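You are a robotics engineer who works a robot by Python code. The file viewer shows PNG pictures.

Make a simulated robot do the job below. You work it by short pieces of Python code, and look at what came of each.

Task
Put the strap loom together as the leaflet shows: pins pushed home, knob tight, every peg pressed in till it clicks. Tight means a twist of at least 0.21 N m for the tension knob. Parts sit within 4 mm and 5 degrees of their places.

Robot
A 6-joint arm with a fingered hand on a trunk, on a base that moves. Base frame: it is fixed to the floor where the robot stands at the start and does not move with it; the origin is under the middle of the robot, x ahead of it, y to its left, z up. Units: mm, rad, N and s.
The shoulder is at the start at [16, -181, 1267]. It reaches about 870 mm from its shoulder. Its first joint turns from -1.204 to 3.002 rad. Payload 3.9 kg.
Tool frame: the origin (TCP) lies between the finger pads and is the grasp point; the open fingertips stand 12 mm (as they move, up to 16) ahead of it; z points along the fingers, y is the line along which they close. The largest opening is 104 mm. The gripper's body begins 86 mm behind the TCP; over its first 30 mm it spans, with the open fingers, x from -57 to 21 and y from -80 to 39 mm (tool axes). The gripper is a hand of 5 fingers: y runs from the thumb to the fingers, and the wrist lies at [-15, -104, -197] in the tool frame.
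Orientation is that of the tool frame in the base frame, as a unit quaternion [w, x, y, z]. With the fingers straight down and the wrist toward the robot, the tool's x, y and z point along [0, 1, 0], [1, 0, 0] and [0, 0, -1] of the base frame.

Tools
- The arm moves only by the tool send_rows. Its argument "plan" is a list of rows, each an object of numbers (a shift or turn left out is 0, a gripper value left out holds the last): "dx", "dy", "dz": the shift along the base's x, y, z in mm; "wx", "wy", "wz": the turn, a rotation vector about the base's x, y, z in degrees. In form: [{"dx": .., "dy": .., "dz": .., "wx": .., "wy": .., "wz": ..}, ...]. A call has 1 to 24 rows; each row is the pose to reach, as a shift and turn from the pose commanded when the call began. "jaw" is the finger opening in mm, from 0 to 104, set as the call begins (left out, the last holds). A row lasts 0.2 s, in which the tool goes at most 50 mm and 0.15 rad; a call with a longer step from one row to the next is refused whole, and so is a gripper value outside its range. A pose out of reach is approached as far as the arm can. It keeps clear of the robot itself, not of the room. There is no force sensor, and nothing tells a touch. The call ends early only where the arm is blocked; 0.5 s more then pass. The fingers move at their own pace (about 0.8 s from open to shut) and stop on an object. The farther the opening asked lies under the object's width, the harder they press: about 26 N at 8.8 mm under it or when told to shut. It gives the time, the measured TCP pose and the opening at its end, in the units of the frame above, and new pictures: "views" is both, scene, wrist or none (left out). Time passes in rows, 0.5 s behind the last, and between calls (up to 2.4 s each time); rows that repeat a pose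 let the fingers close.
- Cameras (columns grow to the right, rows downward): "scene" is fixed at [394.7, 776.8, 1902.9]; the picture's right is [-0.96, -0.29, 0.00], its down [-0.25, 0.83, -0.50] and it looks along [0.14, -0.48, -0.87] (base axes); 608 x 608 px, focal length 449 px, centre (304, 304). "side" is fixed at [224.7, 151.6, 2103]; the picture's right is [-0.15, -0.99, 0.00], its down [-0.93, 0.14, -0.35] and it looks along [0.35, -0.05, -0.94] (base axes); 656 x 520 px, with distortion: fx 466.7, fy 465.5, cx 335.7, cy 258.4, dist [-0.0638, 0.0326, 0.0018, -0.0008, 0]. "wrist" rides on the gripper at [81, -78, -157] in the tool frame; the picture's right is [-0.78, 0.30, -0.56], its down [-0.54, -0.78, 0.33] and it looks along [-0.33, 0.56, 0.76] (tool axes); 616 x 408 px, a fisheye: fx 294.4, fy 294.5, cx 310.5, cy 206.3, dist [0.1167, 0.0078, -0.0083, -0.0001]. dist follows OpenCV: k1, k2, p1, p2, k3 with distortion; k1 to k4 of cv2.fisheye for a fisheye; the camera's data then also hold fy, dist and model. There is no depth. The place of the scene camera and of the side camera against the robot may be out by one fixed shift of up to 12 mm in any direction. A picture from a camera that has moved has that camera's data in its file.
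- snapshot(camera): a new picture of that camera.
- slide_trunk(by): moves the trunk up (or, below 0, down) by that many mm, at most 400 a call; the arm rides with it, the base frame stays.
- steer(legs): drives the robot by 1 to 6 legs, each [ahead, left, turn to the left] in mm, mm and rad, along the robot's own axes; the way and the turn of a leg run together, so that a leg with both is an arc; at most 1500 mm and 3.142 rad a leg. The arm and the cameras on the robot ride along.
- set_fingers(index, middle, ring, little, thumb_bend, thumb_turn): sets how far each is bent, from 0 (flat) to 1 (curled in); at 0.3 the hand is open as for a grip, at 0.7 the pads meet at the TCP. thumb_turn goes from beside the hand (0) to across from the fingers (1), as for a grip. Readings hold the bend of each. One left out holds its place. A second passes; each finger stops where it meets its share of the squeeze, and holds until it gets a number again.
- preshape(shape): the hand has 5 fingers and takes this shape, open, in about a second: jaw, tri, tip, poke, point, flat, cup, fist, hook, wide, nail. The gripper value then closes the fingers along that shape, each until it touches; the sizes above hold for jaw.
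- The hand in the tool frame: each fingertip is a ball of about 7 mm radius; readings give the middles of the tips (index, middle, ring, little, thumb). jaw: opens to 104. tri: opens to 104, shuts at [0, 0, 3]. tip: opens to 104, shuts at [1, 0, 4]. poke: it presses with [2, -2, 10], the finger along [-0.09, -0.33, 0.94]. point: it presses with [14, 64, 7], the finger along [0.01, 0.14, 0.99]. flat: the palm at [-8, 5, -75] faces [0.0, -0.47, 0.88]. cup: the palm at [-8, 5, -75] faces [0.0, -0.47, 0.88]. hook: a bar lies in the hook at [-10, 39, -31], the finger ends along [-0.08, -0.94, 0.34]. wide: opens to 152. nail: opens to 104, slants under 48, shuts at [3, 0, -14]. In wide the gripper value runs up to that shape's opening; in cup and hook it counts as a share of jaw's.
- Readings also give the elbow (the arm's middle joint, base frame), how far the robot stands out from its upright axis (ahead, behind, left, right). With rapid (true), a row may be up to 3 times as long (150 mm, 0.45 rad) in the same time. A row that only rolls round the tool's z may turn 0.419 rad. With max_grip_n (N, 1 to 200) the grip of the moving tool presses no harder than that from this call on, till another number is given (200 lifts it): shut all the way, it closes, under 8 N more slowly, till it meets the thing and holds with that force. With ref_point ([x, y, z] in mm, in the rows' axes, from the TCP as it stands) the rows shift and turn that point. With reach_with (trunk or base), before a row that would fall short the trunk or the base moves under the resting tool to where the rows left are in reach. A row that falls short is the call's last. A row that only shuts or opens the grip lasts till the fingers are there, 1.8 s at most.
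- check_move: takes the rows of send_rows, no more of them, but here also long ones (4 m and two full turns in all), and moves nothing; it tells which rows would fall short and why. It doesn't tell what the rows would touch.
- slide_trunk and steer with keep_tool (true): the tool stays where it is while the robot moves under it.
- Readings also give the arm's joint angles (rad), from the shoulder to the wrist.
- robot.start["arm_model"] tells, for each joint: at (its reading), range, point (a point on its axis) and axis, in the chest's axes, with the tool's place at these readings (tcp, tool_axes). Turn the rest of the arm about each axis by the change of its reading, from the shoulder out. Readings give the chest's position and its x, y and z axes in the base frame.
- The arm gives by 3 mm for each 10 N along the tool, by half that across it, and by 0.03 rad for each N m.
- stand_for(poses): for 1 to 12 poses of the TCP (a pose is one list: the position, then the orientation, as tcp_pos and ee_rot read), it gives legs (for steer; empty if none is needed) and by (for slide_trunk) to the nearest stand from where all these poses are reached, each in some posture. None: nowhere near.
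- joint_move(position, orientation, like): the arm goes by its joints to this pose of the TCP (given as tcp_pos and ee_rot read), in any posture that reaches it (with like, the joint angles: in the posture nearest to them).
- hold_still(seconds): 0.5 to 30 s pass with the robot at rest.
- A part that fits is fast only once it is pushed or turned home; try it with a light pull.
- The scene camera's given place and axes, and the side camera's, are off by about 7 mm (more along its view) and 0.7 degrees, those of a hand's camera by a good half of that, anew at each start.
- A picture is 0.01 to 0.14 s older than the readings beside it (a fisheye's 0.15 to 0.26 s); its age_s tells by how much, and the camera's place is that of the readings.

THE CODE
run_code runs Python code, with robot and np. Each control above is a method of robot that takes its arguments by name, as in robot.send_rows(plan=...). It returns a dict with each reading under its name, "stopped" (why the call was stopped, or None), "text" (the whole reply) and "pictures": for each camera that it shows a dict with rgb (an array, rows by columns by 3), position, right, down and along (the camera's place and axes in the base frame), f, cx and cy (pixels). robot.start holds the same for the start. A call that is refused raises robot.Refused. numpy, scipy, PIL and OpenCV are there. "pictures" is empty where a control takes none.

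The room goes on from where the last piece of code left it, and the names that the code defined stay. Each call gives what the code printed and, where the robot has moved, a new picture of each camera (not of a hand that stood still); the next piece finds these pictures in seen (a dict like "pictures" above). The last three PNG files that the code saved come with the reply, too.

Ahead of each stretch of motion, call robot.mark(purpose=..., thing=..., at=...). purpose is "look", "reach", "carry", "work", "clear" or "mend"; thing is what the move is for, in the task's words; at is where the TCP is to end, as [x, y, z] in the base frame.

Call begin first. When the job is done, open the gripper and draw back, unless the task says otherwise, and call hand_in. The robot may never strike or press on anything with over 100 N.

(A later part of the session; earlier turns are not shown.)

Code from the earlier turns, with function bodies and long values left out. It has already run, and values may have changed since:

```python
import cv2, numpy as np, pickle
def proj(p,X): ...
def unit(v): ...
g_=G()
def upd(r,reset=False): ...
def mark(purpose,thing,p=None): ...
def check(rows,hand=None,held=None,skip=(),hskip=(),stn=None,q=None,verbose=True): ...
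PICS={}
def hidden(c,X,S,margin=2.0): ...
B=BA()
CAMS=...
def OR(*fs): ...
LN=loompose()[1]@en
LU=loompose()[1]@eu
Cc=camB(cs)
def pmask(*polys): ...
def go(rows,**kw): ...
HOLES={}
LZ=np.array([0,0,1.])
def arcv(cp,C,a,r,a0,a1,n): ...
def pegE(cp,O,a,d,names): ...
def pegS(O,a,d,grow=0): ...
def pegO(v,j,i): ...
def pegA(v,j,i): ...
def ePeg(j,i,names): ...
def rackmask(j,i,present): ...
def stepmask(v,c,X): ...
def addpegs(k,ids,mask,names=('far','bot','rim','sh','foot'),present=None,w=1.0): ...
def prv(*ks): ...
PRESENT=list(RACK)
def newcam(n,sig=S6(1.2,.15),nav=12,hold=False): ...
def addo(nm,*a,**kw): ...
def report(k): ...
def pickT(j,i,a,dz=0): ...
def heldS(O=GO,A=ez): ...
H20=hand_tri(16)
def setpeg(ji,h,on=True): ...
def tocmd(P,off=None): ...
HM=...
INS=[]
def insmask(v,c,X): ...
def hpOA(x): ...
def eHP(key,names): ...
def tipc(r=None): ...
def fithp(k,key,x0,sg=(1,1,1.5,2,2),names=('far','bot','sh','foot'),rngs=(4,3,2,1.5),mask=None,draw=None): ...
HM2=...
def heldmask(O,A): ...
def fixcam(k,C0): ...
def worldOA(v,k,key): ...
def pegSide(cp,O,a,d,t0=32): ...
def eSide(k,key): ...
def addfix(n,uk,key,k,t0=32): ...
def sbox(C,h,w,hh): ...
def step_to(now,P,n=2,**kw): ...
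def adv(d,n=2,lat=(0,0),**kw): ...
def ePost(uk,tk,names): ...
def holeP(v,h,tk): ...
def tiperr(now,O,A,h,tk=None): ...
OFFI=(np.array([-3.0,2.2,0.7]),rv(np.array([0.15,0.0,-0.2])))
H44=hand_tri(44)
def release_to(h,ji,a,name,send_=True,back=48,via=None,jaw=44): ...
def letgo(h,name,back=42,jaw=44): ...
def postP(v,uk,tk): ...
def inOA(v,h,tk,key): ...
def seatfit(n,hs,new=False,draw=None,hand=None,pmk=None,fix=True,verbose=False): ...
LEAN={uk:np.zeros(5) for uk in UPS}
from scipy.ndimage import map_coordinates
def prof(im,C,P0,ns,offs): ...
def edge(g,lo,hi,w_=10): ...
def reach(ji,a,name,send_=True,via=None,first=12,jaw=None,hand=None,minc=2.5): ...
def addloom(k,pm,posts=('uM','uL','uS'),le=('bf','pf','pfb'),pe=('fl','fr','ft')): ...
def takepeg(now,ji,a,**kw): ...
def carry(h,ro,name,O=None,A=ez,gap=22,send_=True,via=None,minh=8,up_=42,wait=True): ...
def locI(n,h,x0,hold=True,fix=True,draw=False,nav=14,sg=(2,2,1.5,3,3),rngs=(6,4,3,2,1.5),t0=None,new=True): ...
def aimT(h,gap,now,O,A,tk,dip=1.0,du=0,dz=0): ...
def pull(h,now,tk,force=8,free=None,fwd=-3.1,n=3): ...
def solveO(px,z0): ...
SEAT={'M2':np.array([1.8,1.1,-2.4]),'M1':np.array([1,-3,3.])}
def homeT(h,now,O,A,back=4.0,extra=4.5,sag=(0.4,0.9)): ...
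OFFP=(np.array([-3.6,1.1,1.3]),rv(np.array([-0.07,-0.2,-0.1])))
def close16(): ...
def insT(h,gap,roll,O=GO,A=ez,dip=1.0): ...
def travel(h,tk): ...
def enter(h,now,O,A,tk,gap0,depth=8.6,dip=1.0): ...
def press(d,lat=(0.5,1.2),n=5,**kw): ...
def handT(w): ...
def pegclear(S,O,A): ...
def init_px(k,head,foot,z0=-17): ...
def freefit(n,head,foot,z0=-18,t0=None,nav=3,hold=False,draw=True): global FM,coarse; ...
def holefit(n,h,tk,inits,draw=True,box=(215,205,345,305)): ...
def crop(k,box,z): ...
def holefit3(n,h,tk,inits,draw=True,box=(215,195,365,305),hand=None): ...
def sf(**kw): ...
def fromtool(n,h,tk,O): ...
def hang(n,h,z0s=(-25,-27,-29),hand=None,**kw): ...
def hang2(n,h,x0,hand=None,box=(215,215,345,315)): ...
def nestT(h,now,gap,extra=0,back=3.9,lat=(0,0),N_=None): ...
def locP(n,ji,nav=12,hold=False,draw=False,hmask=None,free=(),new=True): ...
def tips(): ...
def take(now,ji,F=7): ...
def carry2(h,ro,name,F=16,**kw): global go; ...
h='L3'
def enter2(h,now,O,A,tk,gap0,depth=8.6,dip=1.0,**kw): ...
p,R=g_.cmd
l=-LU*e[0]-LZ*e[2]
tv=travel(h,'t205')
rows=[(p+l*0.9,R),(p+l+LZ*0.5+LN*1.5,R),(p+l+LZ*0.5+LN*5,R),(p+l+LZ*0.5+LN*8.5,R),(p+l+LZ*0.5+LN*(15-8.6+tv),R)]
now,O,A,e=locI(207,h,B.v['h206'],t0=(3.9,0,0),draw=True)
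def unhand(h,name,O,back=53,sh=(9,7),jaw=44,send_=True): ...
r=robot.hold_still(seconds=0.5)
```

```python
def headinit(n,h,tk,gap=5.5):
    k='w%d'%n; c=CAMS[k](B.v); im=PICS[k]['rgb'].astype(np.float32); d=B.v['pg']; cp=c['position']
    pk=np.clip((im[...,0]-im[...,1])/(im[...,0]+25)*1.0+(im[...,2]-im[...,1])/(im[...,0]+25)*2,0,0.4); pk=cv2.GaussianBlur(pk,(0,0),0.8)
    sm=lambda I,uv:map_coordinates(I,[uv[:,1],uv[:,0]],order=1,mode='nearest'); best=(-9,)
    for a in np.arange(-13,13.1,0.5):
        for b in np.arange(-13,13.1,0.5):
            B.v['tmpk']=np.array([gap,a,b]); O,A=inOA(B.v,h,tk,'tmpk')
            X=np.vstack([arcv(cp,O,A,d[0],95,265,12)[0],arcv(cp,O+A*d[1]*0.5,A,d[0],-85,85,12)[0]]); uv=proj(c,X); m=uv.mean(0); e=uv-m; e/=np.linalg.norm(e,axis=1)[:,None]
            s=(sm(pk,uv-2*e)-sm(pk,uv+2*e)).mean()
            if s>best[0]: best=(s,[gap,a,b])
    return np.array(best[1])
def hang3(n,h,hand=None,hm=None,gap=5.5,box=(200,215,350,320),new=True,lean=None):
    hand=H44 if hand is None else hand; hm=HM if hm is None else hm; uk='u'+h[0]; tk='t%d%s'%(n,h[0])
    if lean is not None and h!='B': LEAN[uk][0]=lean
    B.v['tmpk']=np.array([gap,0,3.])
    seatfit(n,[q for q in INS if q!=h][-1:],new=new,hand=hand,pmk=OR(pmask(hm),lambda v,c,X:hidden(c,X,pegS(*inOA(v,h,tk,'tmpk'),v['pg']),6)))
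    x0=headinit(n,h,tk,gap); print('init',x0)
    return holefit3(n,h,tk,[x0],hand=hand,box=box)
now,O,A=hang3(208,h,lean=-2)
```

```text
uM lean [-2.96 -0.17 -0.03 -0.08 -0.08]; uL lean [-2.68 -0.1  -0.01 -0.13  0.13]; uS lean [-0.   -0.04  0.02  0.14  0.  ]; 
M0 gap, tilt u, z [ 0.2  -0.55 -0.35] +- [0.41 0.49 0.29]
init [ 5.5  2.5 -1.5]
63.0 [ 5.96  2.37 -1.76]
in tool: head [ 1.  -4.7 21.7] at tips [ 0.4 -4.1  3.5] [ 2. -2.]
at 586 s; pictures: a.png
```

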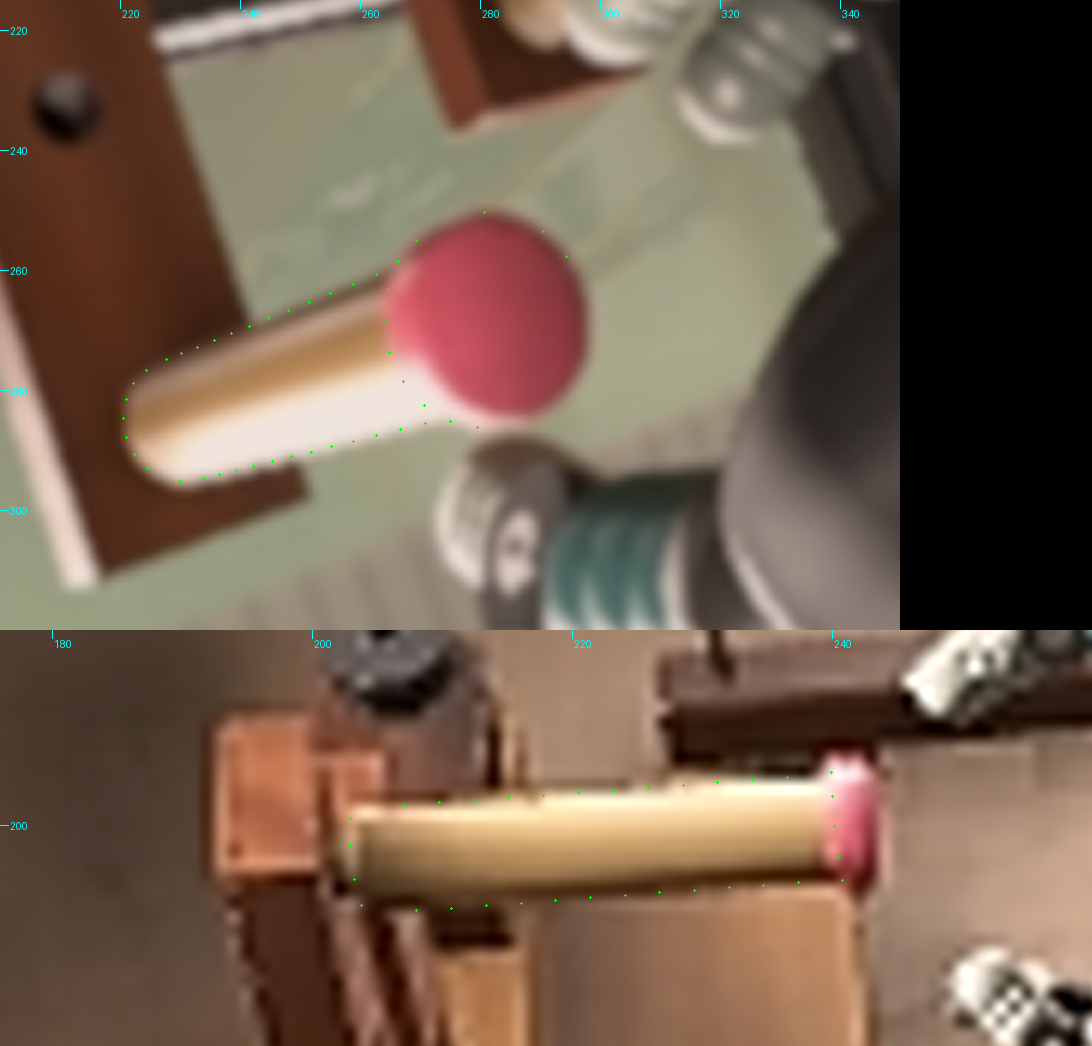

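```python
NEST=np.array([0.4,1.2,12.4])
def nestpress(h,now,O,name,extra=11,lat=(0.5,1.2),send_=True,pre=2):
    p,R=g_.cmd; l0=now[1]@np.r_[O[:2]-NEST[:2],0]; dc=O[2]-NEST[2]
    T=nestT(h,now,0,extra,lat=lat,N_=NEST) if h!='B' else (p+(HOLES['B']-LN*B.v['pg'][3]-(now[0]+now[1]@NEST))+LN*extra+LU*lat[0]+LZ*lat[1],R)
    d=T[0]-p; dn=d@LN; l1=d-LN*dn; l0=l0-LN*(l0@LN); sq=dn-extra-3
    ns=[0.5]*(pre-1)+[max(1,dc-5),dc]+list(np.linspace(dc,dn,int(np.ceil((dn-dc)/4.2))+1)[1:])
    rows=[(p+LN*s+l0+(l1-l0)*np.clip((s-dc)/max(sq-dc,3),0,1),R) for s in ns]
    print('contact at',round(dc,1),'end',round(dn,1),'lat',l0.round(1),l1.round(1),len(rows),'rows')
    if not send_: return rows
    mark('work',name,T[0]); r=go(rows,jaw=3); tips(); return r
nestpress(h,now,O,'peg 4',extra=10.5,pre=3)
r=robot.hold_still(seconds=0.5); upd(r)
LEAN['uL'][0]=4.2
now,O,A=hang2(209,h,[0.3,0,0]); print('off',(now[0]-g_.cmd[0]).round(1))
```

```text
contact at 9.3 end 33.2 lat [4.6 0.  3.7] [9.8 0.1 5.1] 10 rows
t=588.2 tcp=[ 280.   729.7 1060.1] err=[-1.  -4.5 -1.3] [-0.01 -0.06  0.07]deg open=8.2 q=[ 0.6   0.3   1.53  0.36 -1.   -2.3 ] stop=None
tips [[8.0, 7.2, 4.2], [-7.9, 12.9, 3.6], [-0.9, -11.5, 2.6]] diff -5.7 open 8.2
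uM lean [-3.05 -0.16 -0.01 -0.16 -0.03]; uL lean [ 4.31  0.01  0.09 -0.08  0.08]; uS lean [ 0.21 -0.2   0.02  0.03 -0.02]; 
M0 gap, tilt u, z [ 0.09 -0.54 -0.48] +- [0.36 0.48 0.29]
63.9 [ 0.27 -0.39 -3.11]
61.5 [ 0.89 -0.54 -3.1 ]
60.4 [ 1.48 -0.62 -3.07]
47.0 [ 2.15 -2.84 -0.02]
in tool: head [-2.3 -2.5  8.6] at tips [-2.5 -2.7  3.5] [2.3 2.3]
off [-4.2 -3.6 -0.1]
at 589 s; pictures: scene, wrist, side, a.png
```

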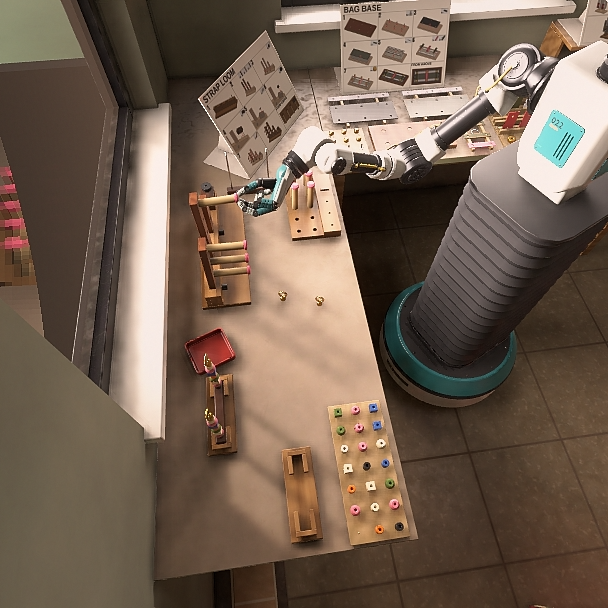

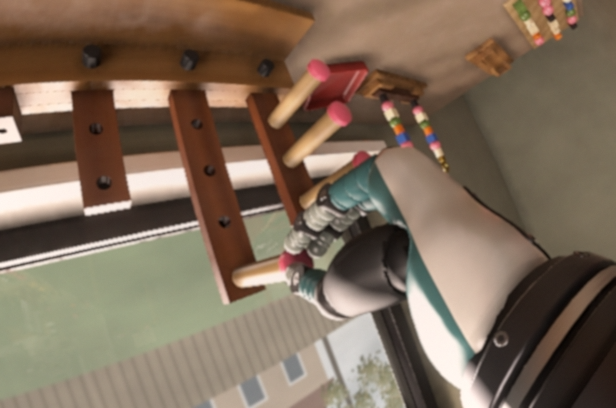

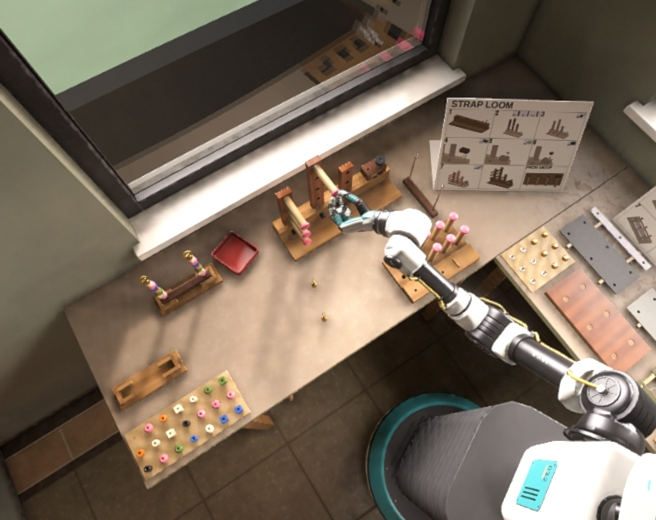

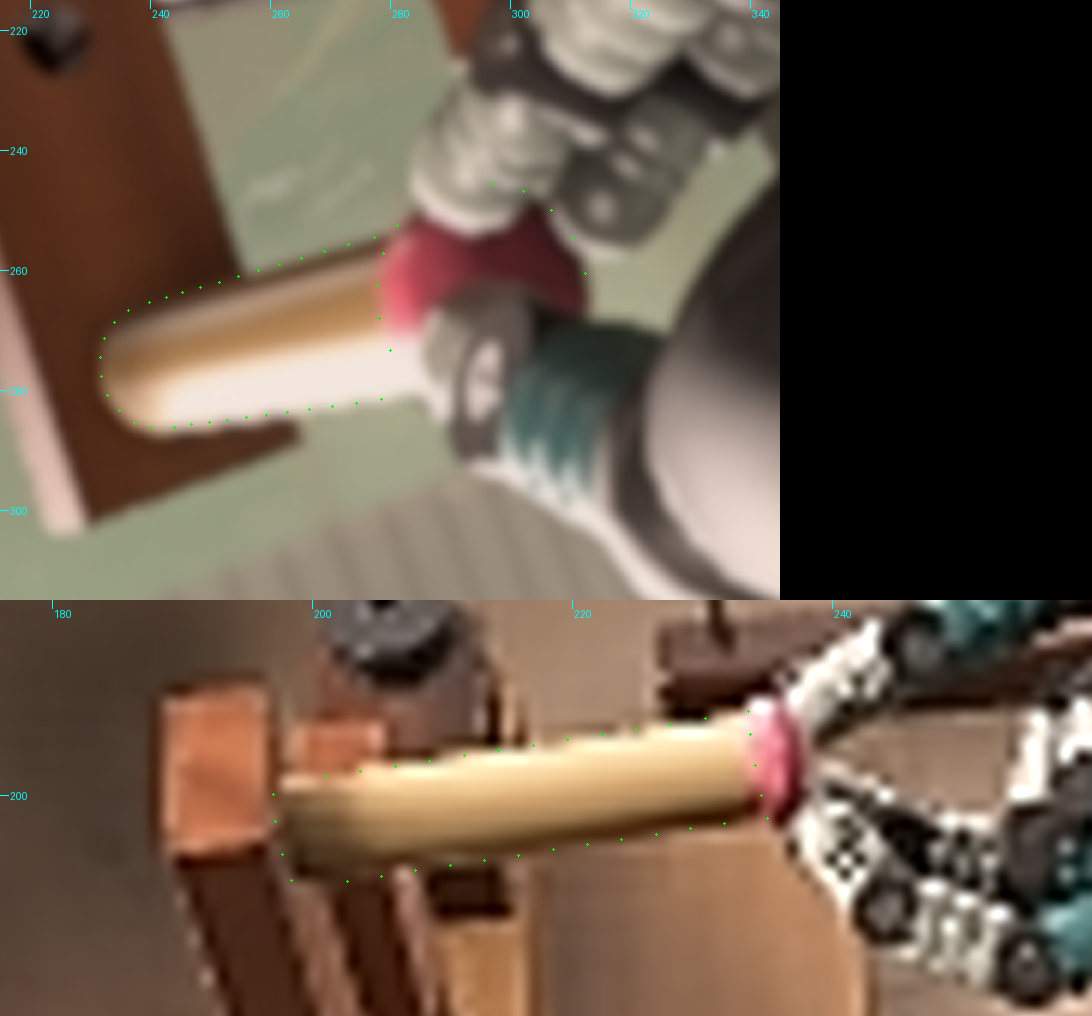

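```python
p,R=g_.cmd
mark('work','peg 4',p-LZ*5+LN*1.5); go([(p-LZ*2.5+LN*1.5,R),(p-LZ*5+LN*1.5-LU*0.5,R)])
p,R=g_.cmd; setpeg((9,9),h); INS.append(h); SEAT[h]=np.zeros(3)
mark('clear','peg 4',p-LN*40); r=go([(p-LN*9,R),(p-LN*22-LZ*2,R),(p-LN*40-LZ*3,R)])
LEAN['uL'][0]=-3
now=seatfit(210,[h],new=True,hand=H20,pmk=pmask(HM2),draw=(180,200,380,340))
```

```text
t=589.5 tcp=[ 280.1  730.1 1057.3] err=[-0.3 -5.6  0.9] [ 0.16  0.09 -0.05]deg open=8.4 q=[ 0.6   0.3   1.52  0.36 -0.98 -2.31] stop=None
t=590.6 tcp=[ 281.3  696.3 1052.4] err=[ 0.4  0.6 -1. ] [ 0.14 -0.09  0.13]deg open=4.1 q=[ 0.49  0.29  1.69  0.32 -1.04 -2.25] stop=None
uM lean [-2.92 -0.02 -0.02 -0.02 -0.03]; uL lean [-2.73  0.1  -0.04 -0.12  0.04]; uS lean [-0.17  0.07  0.02  0.1   0.03]; 
L3 gap, tilt u, z [ 2.45  0.67 -0.76] +- [0.7  0.46 0.2 ]
at 591 s; pictures: scene, wrist, side, a.png
```

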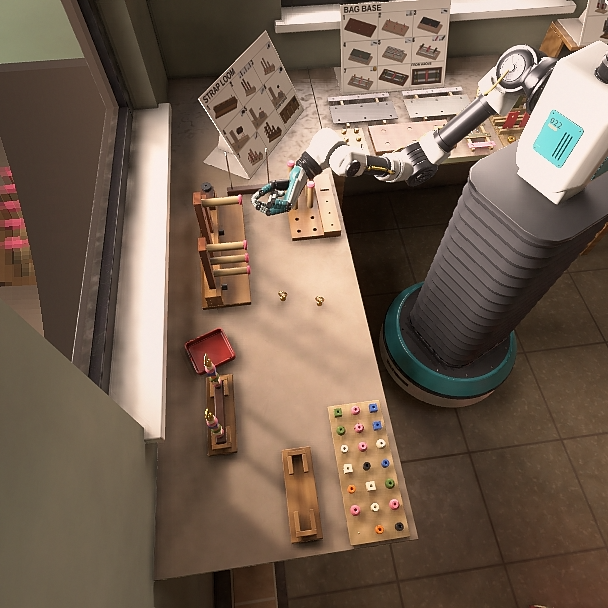

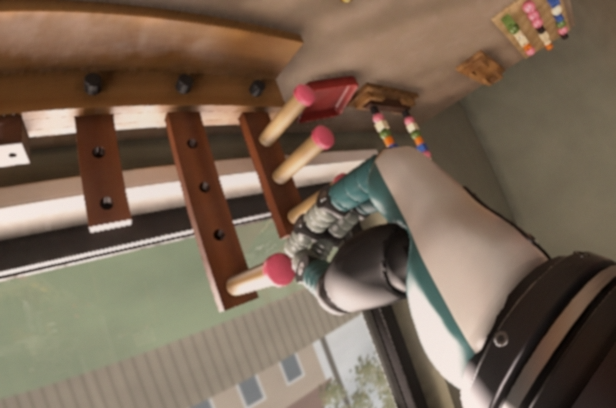

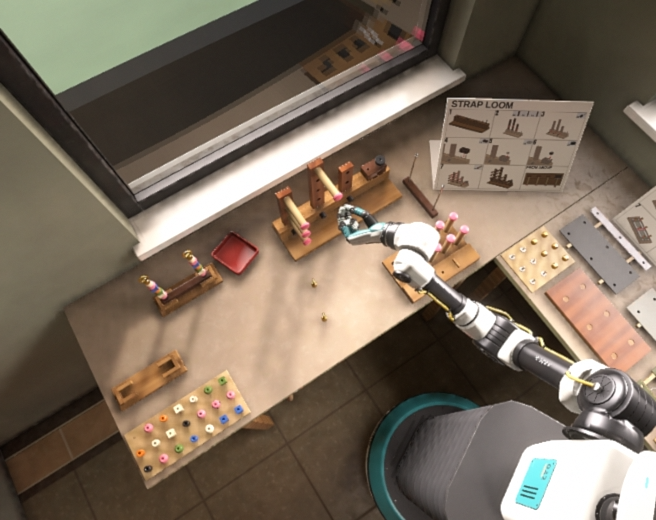

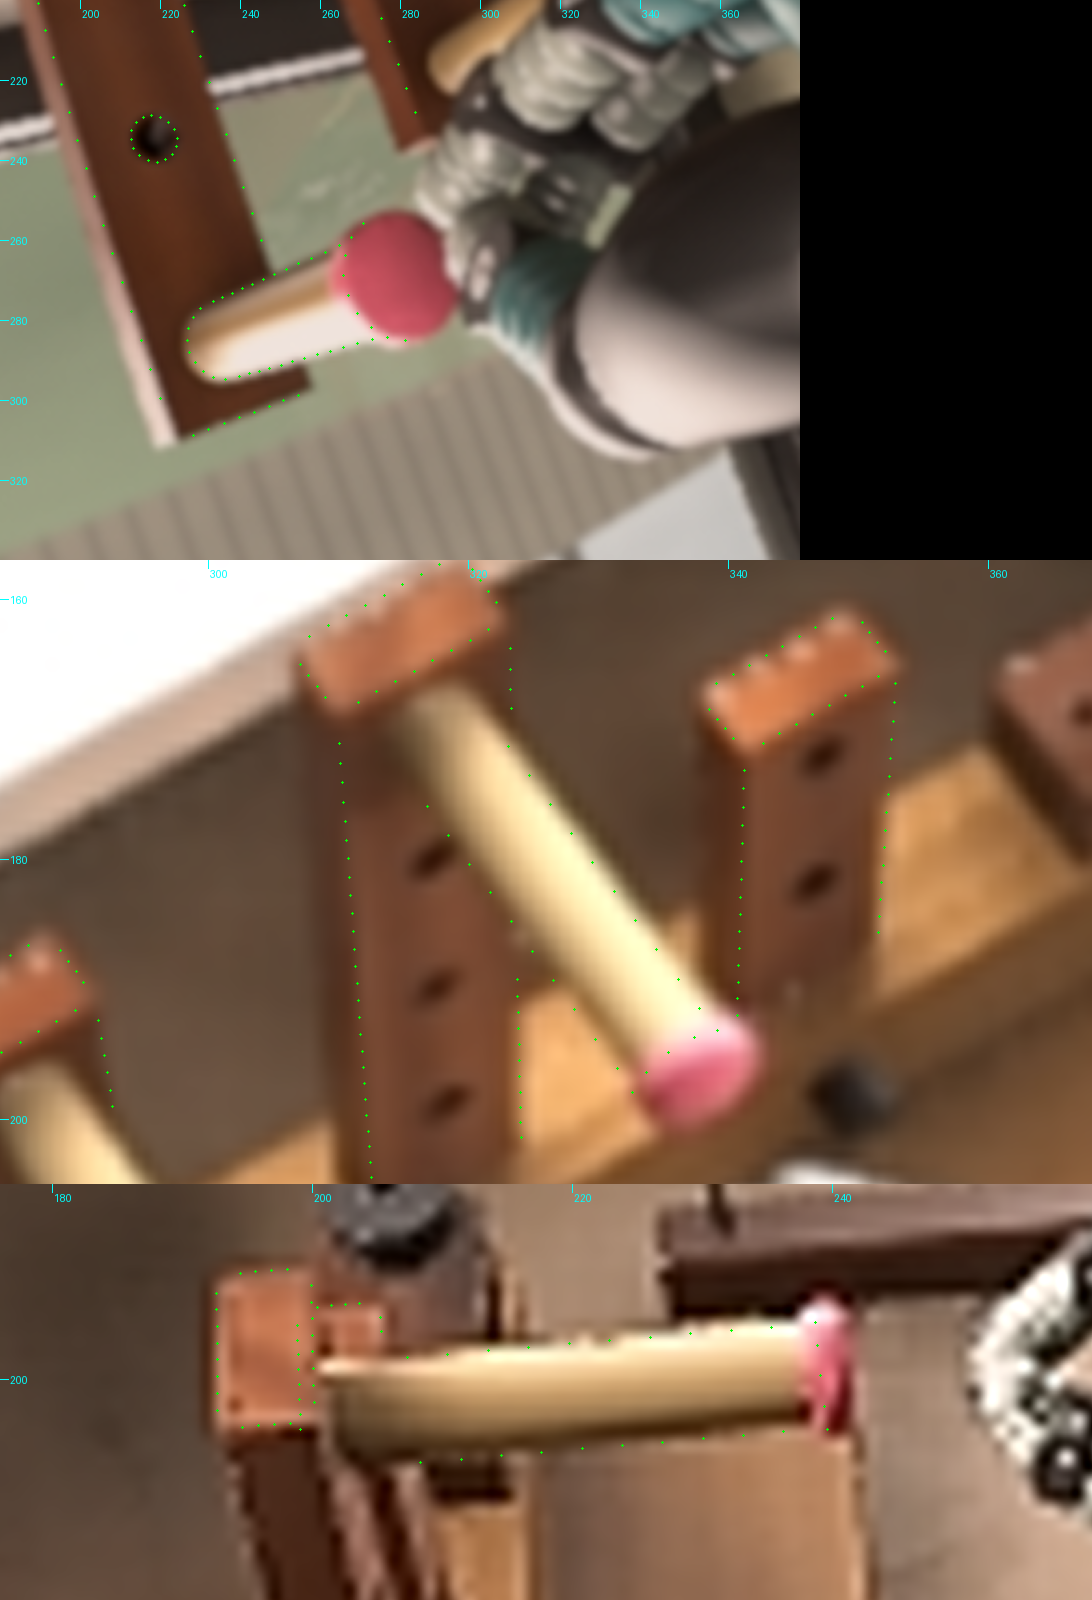

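```python
def gapS(n,hs,tks=None,keys=None):
    q='c%d'%n; cf=dict(Cc,cx=Cc['cx']+B.v['o'+q][0],cy=Cc['cy']+B.v['o'+q][1]); im=PICS[q]['rgb'].astype(np.float32); out={}
    pk=np.clip((im[...,0]-im[...,1]+2*(im[...,2]-im[...,1]))/(im[...,0]+25)-0.12,0,0.4)
    for h in hs:
        tk=tks[h] if tks else 't%d%s'%(n,h[0]); x=B.v[keys[h] if keys else 'ip%d%s'%(n,h)].copy(); x[0]=0; B.v['tmpk']=x; O,A=inOA(B.v,h,tk,'tmpk')
        s=np.arange(-14,14.1,0.5); v=unit(O-cf['position']); w=unit(np.cross(v,A)); pr=np.zeros(len(s))
        for t in(-6,-3,0,3,6):
            X=O[None]+w*t-np.cross(A,w)*0+A[None]*s[:,None]-unit(v-A*(v@A))*np.sqrt(12.3**2-t*t); uv=proj(cf,X); pr+=map_coordinates(pk,[uv[:,1],uv[:,0]],order=1)
        pr=np.clip(pr-0.25*pr.max(),0,None); out[h]=round(float(-(s*pr).sum()/pr.sum()),2)
    return out
for n in(197,198,199,208,209,210):
    hs=['M2','M1','M0']+(['L3'] if n>200 else [])
    keys={h:('ih%d'%n if (h==('L3' if n>200 else 'M0') and 'ih%d'%n in B.v) else 'ip%d%s'%(n,h)) for h in hs}
    print(n,gapS(n,hs,keys=keys))
```

```text
197 {'M2': -1.43, 'M1': -2.0, 'M0': 3.7}
198 {'M2': -1.58, 'M1': -1.82, 'M0': -1.53}
199 {'M2': -0.92, 'M1': -2.06, 'M0': -2.09}
208 {'M2': -0.9, 'M1': -1.99, 'M0': -1.94, 'L3': 3.88}
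209 {'M2': -0.74, 'M1': -1.92, 'M0': -1.8, 'L3': -1.13}
210 {'M2': -0.82, 'M1': -1.95, 'M0': -1.86, 'L3': -1.71}
at 591 s; pictures: none, as the robot has not moved
```

```python
SEAT['L3']=np.array([0.2,0.3,-0.6])
ji=(1,2)
for a in (130,140,150): reach(ji,a,'peg 5',send_=False,first=0)
```

```text
rows=19 ikerr=0.0 marg=0.67 sv=-92..-49 dq=0.16 arm=(130.9, 'pgh04', 18) hand=(11.6, 'pgh02', 30, 18) held=(1000000000.0,) qend=[ 0.11  0.93  1.59  1.09 -1.04 -0.26]
end [[-1.0, 1.0, 57.0], [-0.0, 0.0, 19.0], [0.0, 0.0, 6.0]]
rows=18 ikerr=0.0 marg=0.65 sv=-92..-51 dq=0.15 arm=(123.0, 'wire2', 17) hand=(11.4, 'pgh13', 30, 17) held=(1000000000.0,) qend=[ 0.17  0.92  1.52  1.22 -1.11 -0.52]
end [[-1.0, 1.0, 58.0], [-0.0, 0.0, 19.0], [0.0, 0.0, 6.0]]
rows=17 ikerr=0.0 marg=0.61 sv=-92..-53 dq=0.15 arm=(110.7, 'wire2', 16) hand=(5.8, 'pgh13', 30, 16) held=(1000000000.0,) qend=[ 0.26  0.9   1.42  1.31 -1.23 -0.76]
end [[-1.0, 1.0, 59.0], [-0.0, 0.0, 20.0], [0.0, 0.0, 6.0]]
at 591 s; pictures: none, as the robot has not moved
```

```python
OFFP=(np.array([-3.5,0.5,1.4]),OFFP[1])
rows=reach(ji,139,'peg 5',first=0,jaw=44)
c,now,names=locP(211,ji,hold=True,draw=True)
```

```text
rows=18 ikerr=0.0 marg=0.65 sv=-92..-51 dq=0.16 arm=(124.3, 'wire2', 17) hand=(12.0, 'pgh13', 30, 17) held=(1000000000.0,) qend=[ 0.16  0.93  1.52  1.21 -1.1  -0.49]
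end [[-1.0, 1.0, 58.0], [-0.0, 0.0, 19.0], [0.0, 0.0, 6.0]]
t=594.6 tcp=[476.3 574.3 878.8] err=[0.1 2.1 1.2] [ 0.05 -0.01  0.19]deg open=42.1 q=[ 0.15  0.93  1.54  1.22 -1.09 -0.48] stop=None
w211p12:28/0.16 w211p02:43/0.30 w211p13:18/0.29 w211p03:48/0.32 w211p14:14/0.39 w211L:83/0.13 w211m:17/0.08 w211y:0/-1.00 w211l:50/0.07 w211x:47/0.16 w211s:31/0.13 w211z:32/0.33 w211O:36/0.32
w211 [473.2 573.  879. ] -cmd [-2.93  0.78  1.45] [-0.04 -0.1  -0.13] sd [0.05 0.07 0.13]
peg in tool [  0.9    0.58 -16.95] [-0.05 -0.09] off [-2.93  0.78  1.45]
at 595 s; pictures: scene, wrist, side, a.png
```

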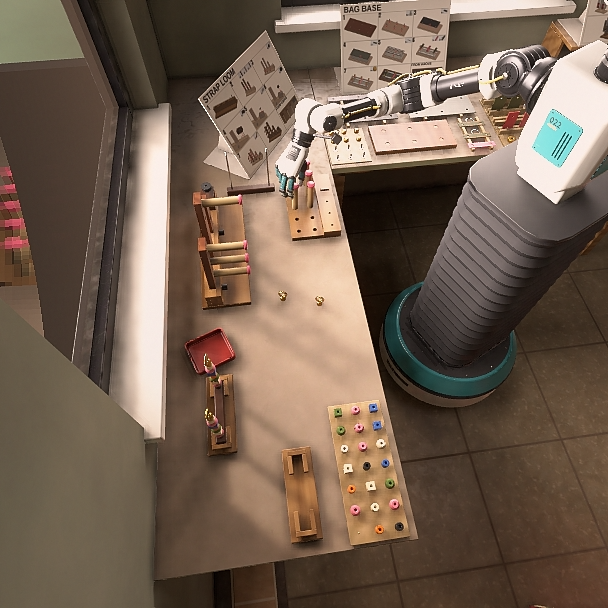

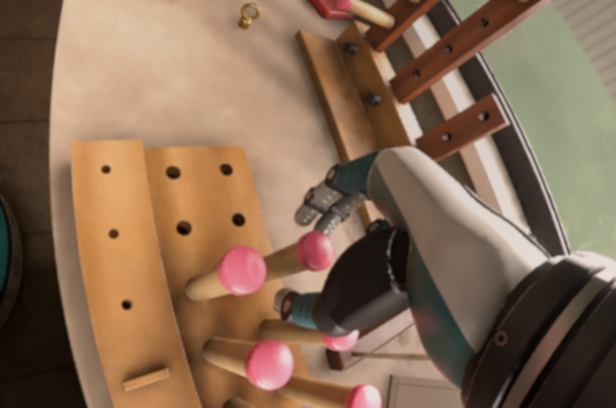

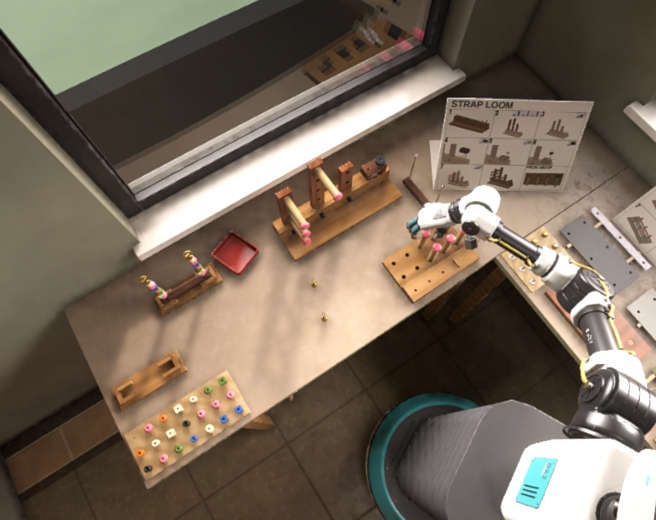

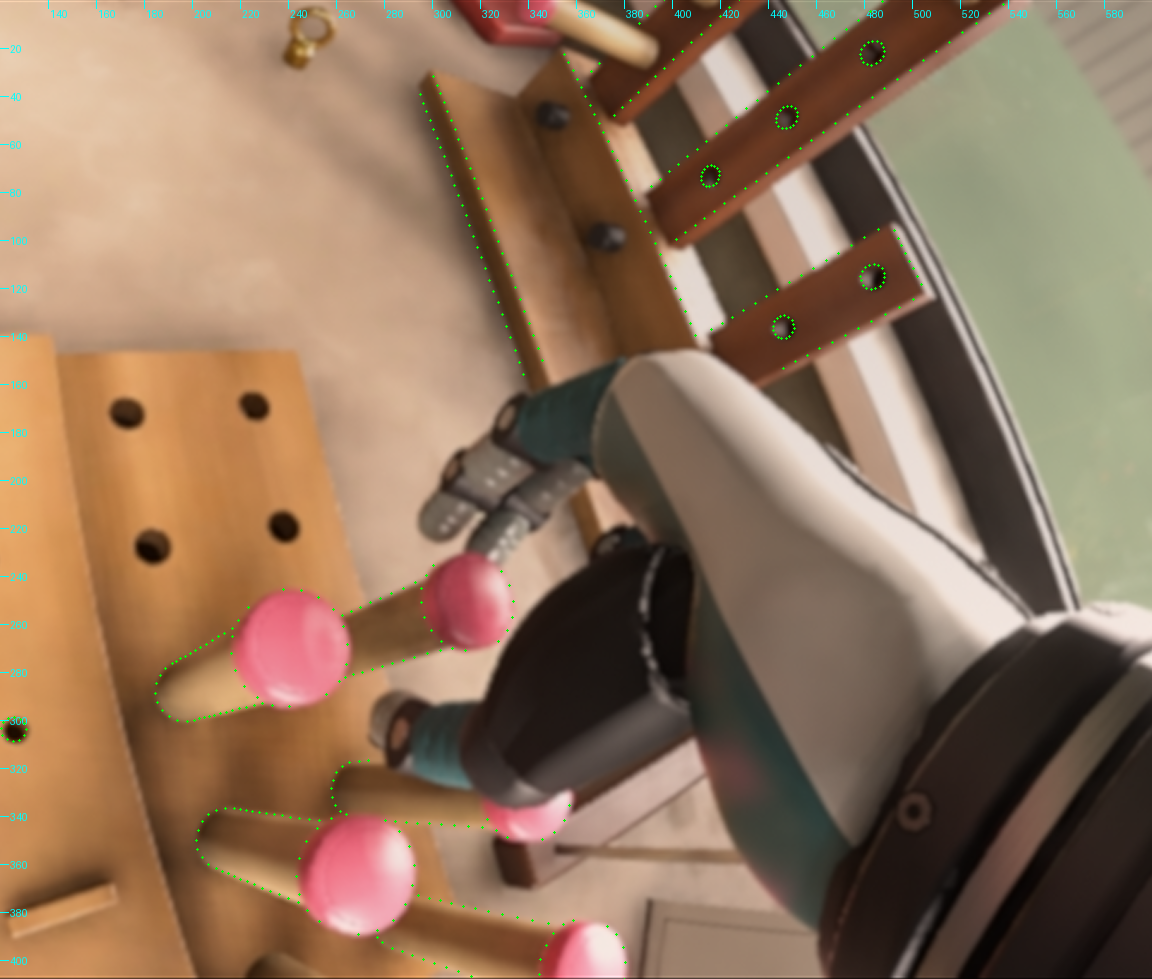

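```python
r=go([g_.cmd],jaw=0,max_grip_n=7); df=tips()
assert abs(df)<4.5 and 10<r['opening']<18
PRESENT.remove(ji); h='L2'
carry2(h,135,'peg 5',F=13,up_=46,wait=False,gap=23)
now,O,A,e=locI(212,h,np.r_[0,0,-17.5,0,0],draw=True); tips()
```

```text
t=596.7 tcp=[476.  574.4 879.1] err=[-0.1  2.2  1.5] [ 0.09 -0.17  0.19]deg open=10.6 q=[ 0.15  0.93  1.54  1.21 -1.09 -0.48] stop=None
tips [[9.3, 10.8, 5.1], [-9.3, 13.4, 4.5], [-0.2, -15.5, 3.3]] diff -2.6 open 10.6
rows 19 marg 0.67 sv -56 arm (127.0, 'wire2', 0) hand (24.0, 'pgh13', 91, 0) held (15.1, 'upL', 50)
t=601.0 tcp=[ 277.2  727.9 1003.4] err=[-2.2  2.   0.6] [ 0.28 -0.27  0.27]deg open=8.7 q=[ 0.52  0.27  1.47  0.35 -0.87 -2.34] stop=None
[[10.8, 9.8, 5.5], [-9.3, 13.4, 4.5], [-1.3, -15.2, 2.4]]
hand camera alone: tenon - hole u 0.32 z 1.91  shoulder gap 20.61  axis deg (u,z) [ 0.15 -1.01]
w212T:58/0.07 w212U:34/0.09 w212H:33/0.17 s212H:16/1.33 c212H:32/0.10
in hand [  0.44  -0.62 -17.71  -0.28  -0.89] lean [-2.92 -0.13  0.01  0.03  0.03] off [-3.95  2.68  0.59] tips [[10.8, 9.8], [-9.3, 13.4], [-1.3, -15.2]]
tenon - hole u 0.35 z 1.92  shoulder gap 20.57  axis deg (u,z) [ 0.21 -0.98]
tips [[10.8, 9.8, 5.5], [-9.3, 13.4, 4.5], [-1.3, -15.2, 2.4]] diff -3.6 open 8.7
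at 602 s; pictures: scene, wrist, side, a.png
```

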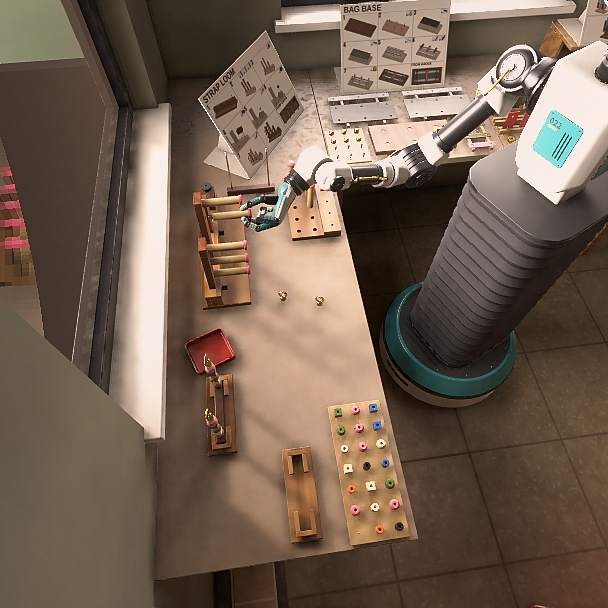

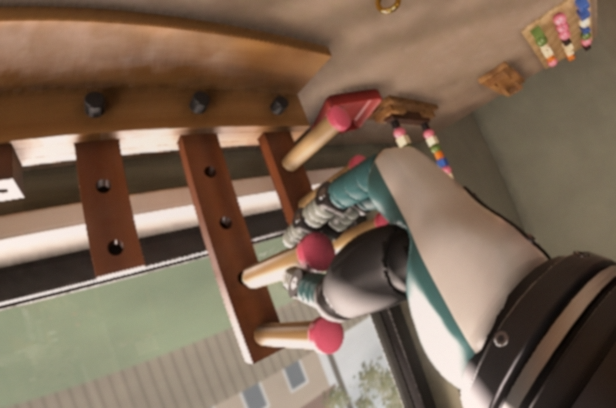

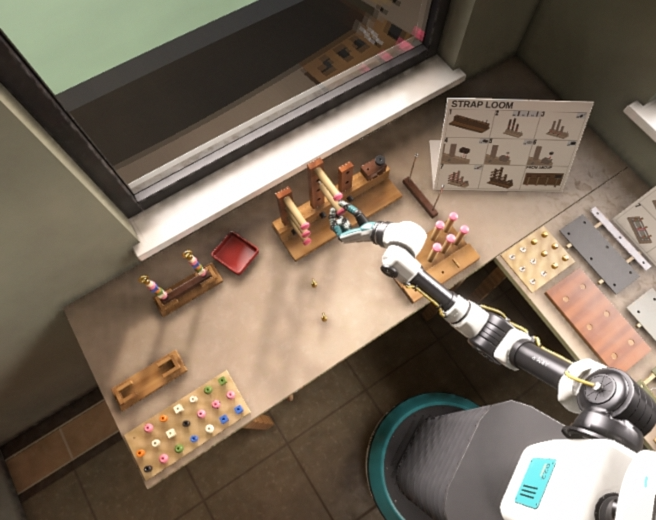

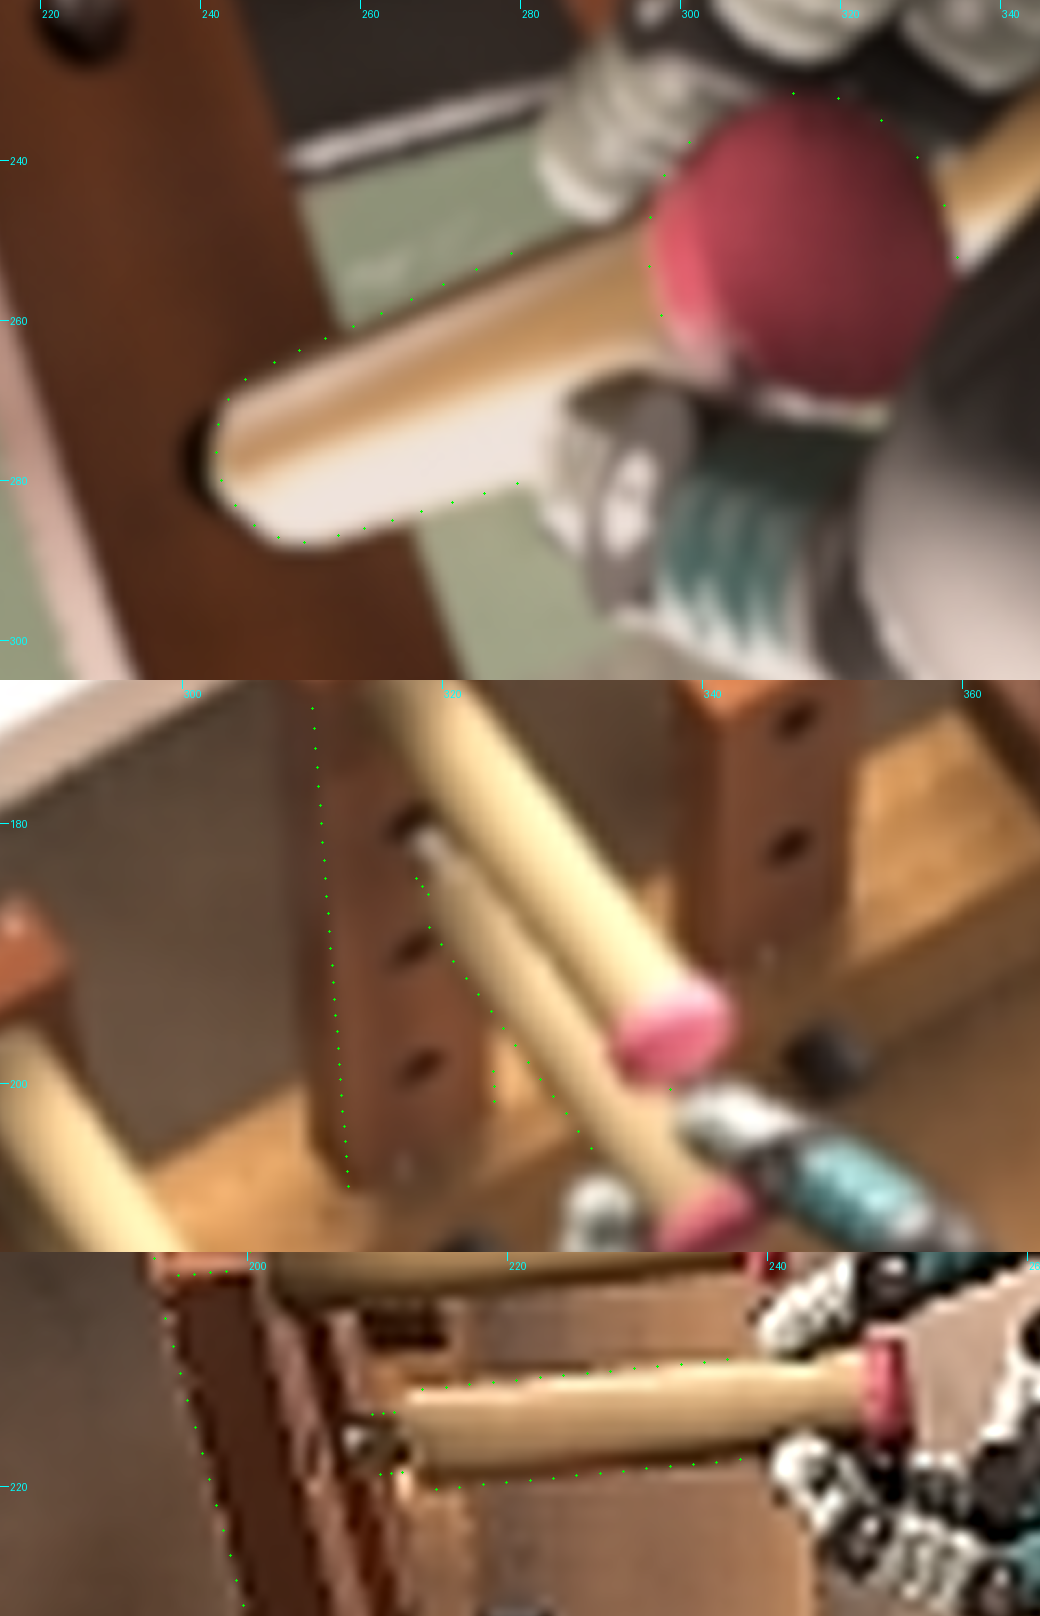

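```python
def start(n,h,name,now,O,A,e,push=7.0):
    mark('work',name,g_.cmd[0]+LN*(e[1]+2))
    enter2(h,now,O,A,'t%d'%n,e[1]); tips()
    now,O,A,e=locI(n+1,h,B.v['h%d'%n],t0=(3.5,0,0),draw=True)
    if np.hypot(e[0],e[2])>1.7 or e[1]>10.8 or abs(tips())>9: print('NOT pushed'); return now,O,A,e
    press(push+(e[1]-8.9)*0.6,lat=(0.3,0.3),n=3); tips()
    return locI(n+2,h,B.v['h%d'%(n+1)],t0=(3.9,0,0),draw=True)
now,O,A,e=start(212,h,'peg 5',now,O,A,e)
```

```text
move [-0.  18.1 -0.4] [-0.8 -0.   0.2] [14.6 10.5  6.5  2.5]
t=602.6 tcp=[ 278.6  745.3 1000.5] err=[-0.6  1.3 -1.9] [ 0.01 -0.22 -0.04]deg open=9.5 q=[ 0.59  0.28  1.37  0.38 -0.85 -2.37] stop=None
tips [[10.8, 9.8, 5.5], [-9.5, 11.6, 4.4], [-0.4, -14.0, 2.9]] diff -1.8 open 9.5
hand camera alone: tenon - hole u 0.13 z -0.40  shoulder gap 9.63  axis deg (u,z) [0.43 0.77]
w213T:57/0.05 w213U:32/0.14 w213H:30/0.17 s213H:15/1.28 c213H:30/0.13
in hand [  0.16   0.23 -18.06  -0.76  -1.74] lean [ 3.54 -0.15  0.04 -0.08  0.12] off [-3.68  1.59 -0.78] tips [[9.7, 9.3], [-10.0, 12.2], [-0.4, -14.0]]
tenon - hole u 0.30 z -0.42  shoulder gap 9.75  axis deg (u,z) [0.51 0.84]
tips [[9.7, 9.3, 3.2], [-10.0, 12.2, 4.4], [-0.4, -14.0, 2.9]] diff -2.9 open 10.1
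t=604.1 tcp=[ 279.3  750.7 1001.7] err=[-0.2 -0.8 -1. ] [ 0.08 -0.12  0.05]deg open=10.5 q=[ 0.61  0.28  1.34  0.39 -0.85 -2.38] stop=None
tips [[9.7, 9.3, 3.2], [-10.0, 12.2, 4.4], [-0.1, -14.5, 1.6]] diff -2.9 open 10.5
hand camera alone: tenon - hole u -0.37 z -0.23  shoulder gap 4.88  axis deg (u,z) [ 0.67 -0.02]
w214T:57/0.05 w214U:32/0.05 w214H:29/0.12 s214H:9/1.10 c214H:28/0.13
in hand [ -0.19   0.36 -18.17  -0.05  -1.4 ] lean [ 3.69  0.03  0.04 -0.03  0.03] off [-4.48 -0.88  0.46] tips [[9.7, 9.3], [-10.0, 12.2], [-0.1, -14.5]]
tenon - hole u -0.32 z -0.23  shoulder gap 4.96  axis deg (u,z) [0.69 0.02]
at 605 s; pictures: scene, wrist, side, a.png
```

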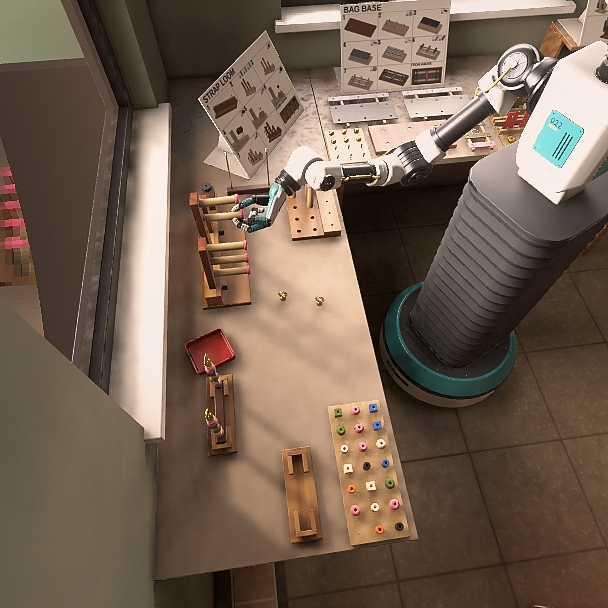

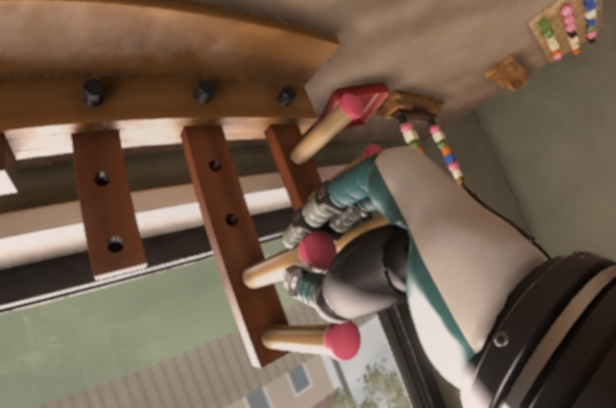

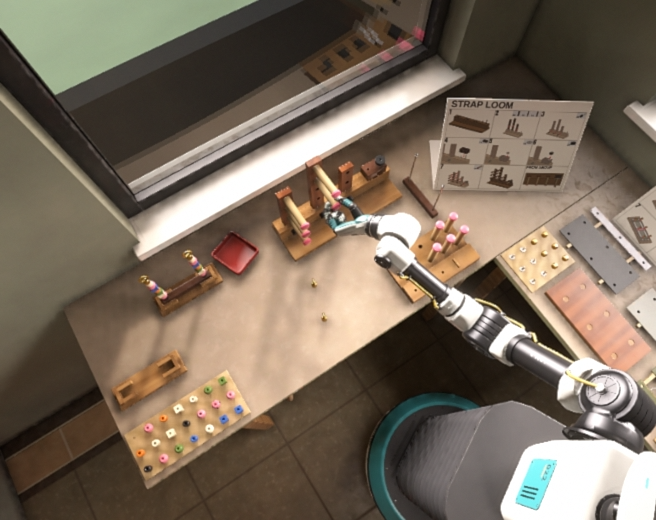

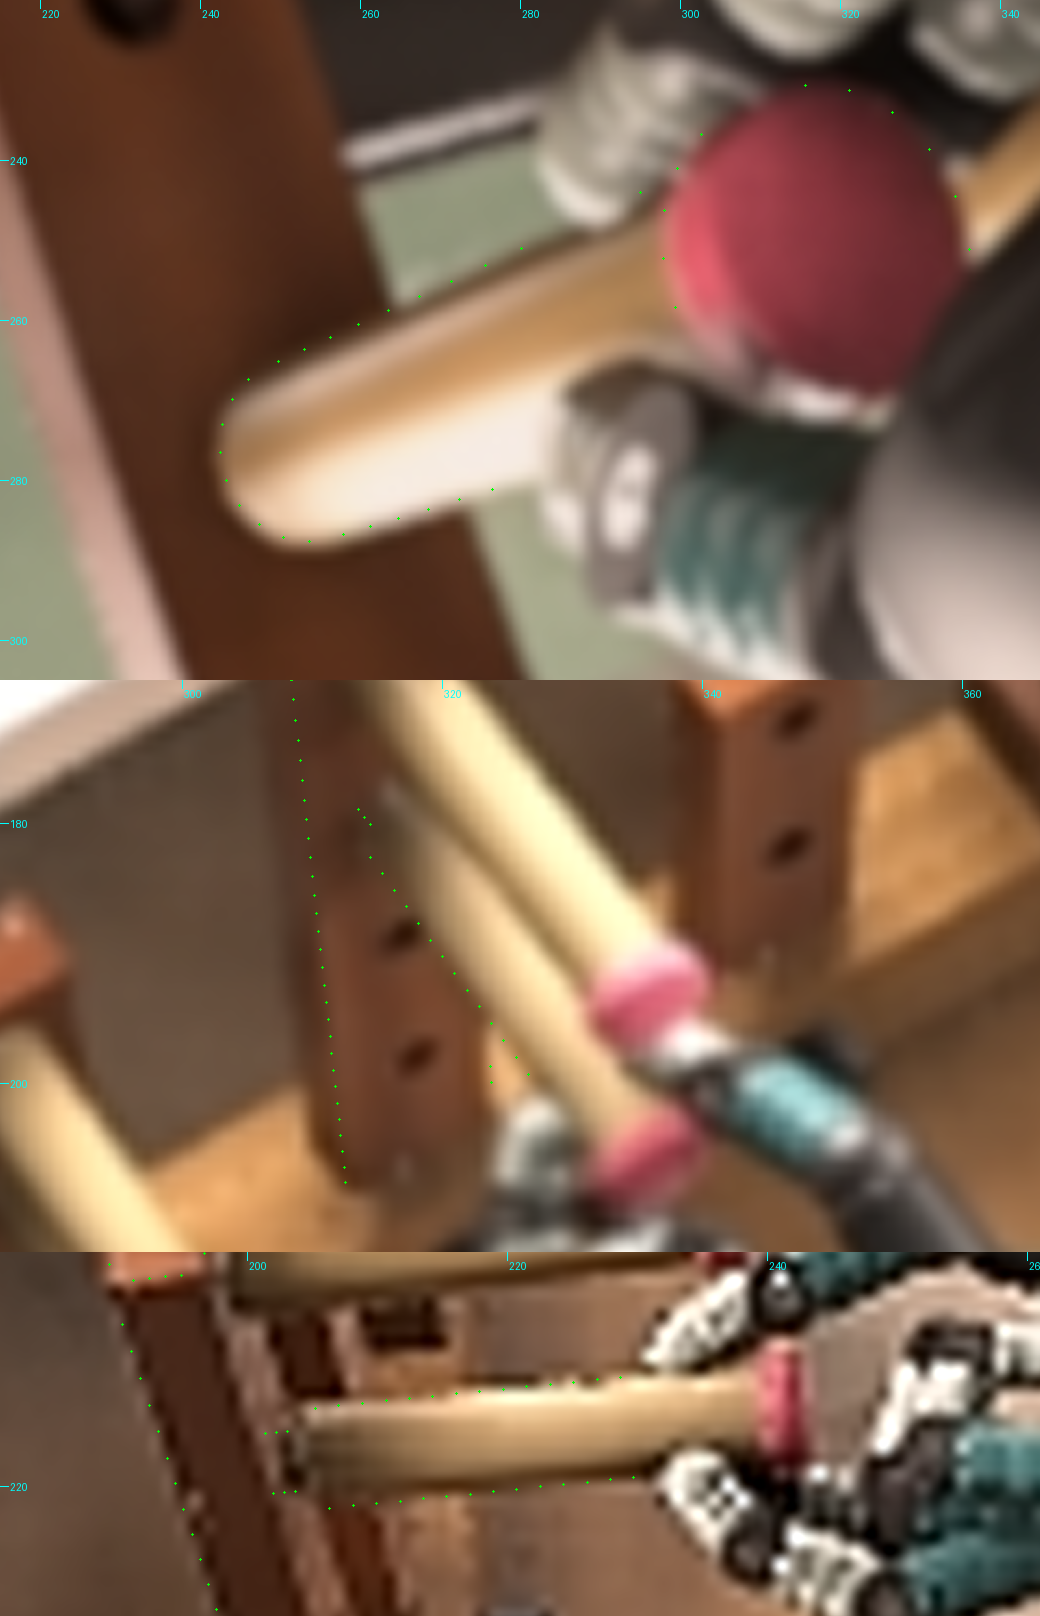

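```python
unhand(h,'peg 5',O,back=49,sh=(2,1),jaw=40)
r=robot.hold_still(seconds=0.5); upd(r)
now,O,A=hang3(215,h,lean=-2.9); print(gapS(215,[h],keys={h:'ih215'}))
nestpress(h,now,O,'peg 5',extra=10.5,lat=(0.3,0.0),send_=False);
```

```text
rows=4 ikerr=0.0 marg=0.60 sv=-86..-80 dq=0.10 arm=(136.4, 'ihL3', 0) hand=(17.1, 'ihL3', 29, 0) held=(1000000000.0,) qend=[ 0.47  0.28  1.55  0.35 -0.9  -2.3 ]
t=606.8 tcp=[280.  705.4 999.2] err=[-0.6  3.  -1.4] [ 0.06 -0.01 -0.06]deg open=40.3 q=[ 0.46  0.27  1.57  0.34 -0.91 -2.29] stop=None
uM lean [-2.98 -0.08 -0.03 -0.13 -0.04]; uL lean [-3.17 -0.09 -0.01 -0.09 -0.01]; uS lean [-0.03  0.11  0.01  0.11  0.02]; 
L3 gap, tilt u, z [ 0.11 -0.61 -0.61] +- [0.6  0.44 0.19]
init [5.5 1.  0. ]
55.5 [5.51 0.57 0.22]
in tool: head [-1.6  0.6 20.9] at tips [-1.1  1.5  3.5] [-1.5 -2.9]
{'L2': 3.23}
contact at 8.5 end 30.8 lat [-1.  -0.   1.8] [0.7 0.  5.8] 9 rows
at 607 s; pictures: scene, wrist, side, a.png
```

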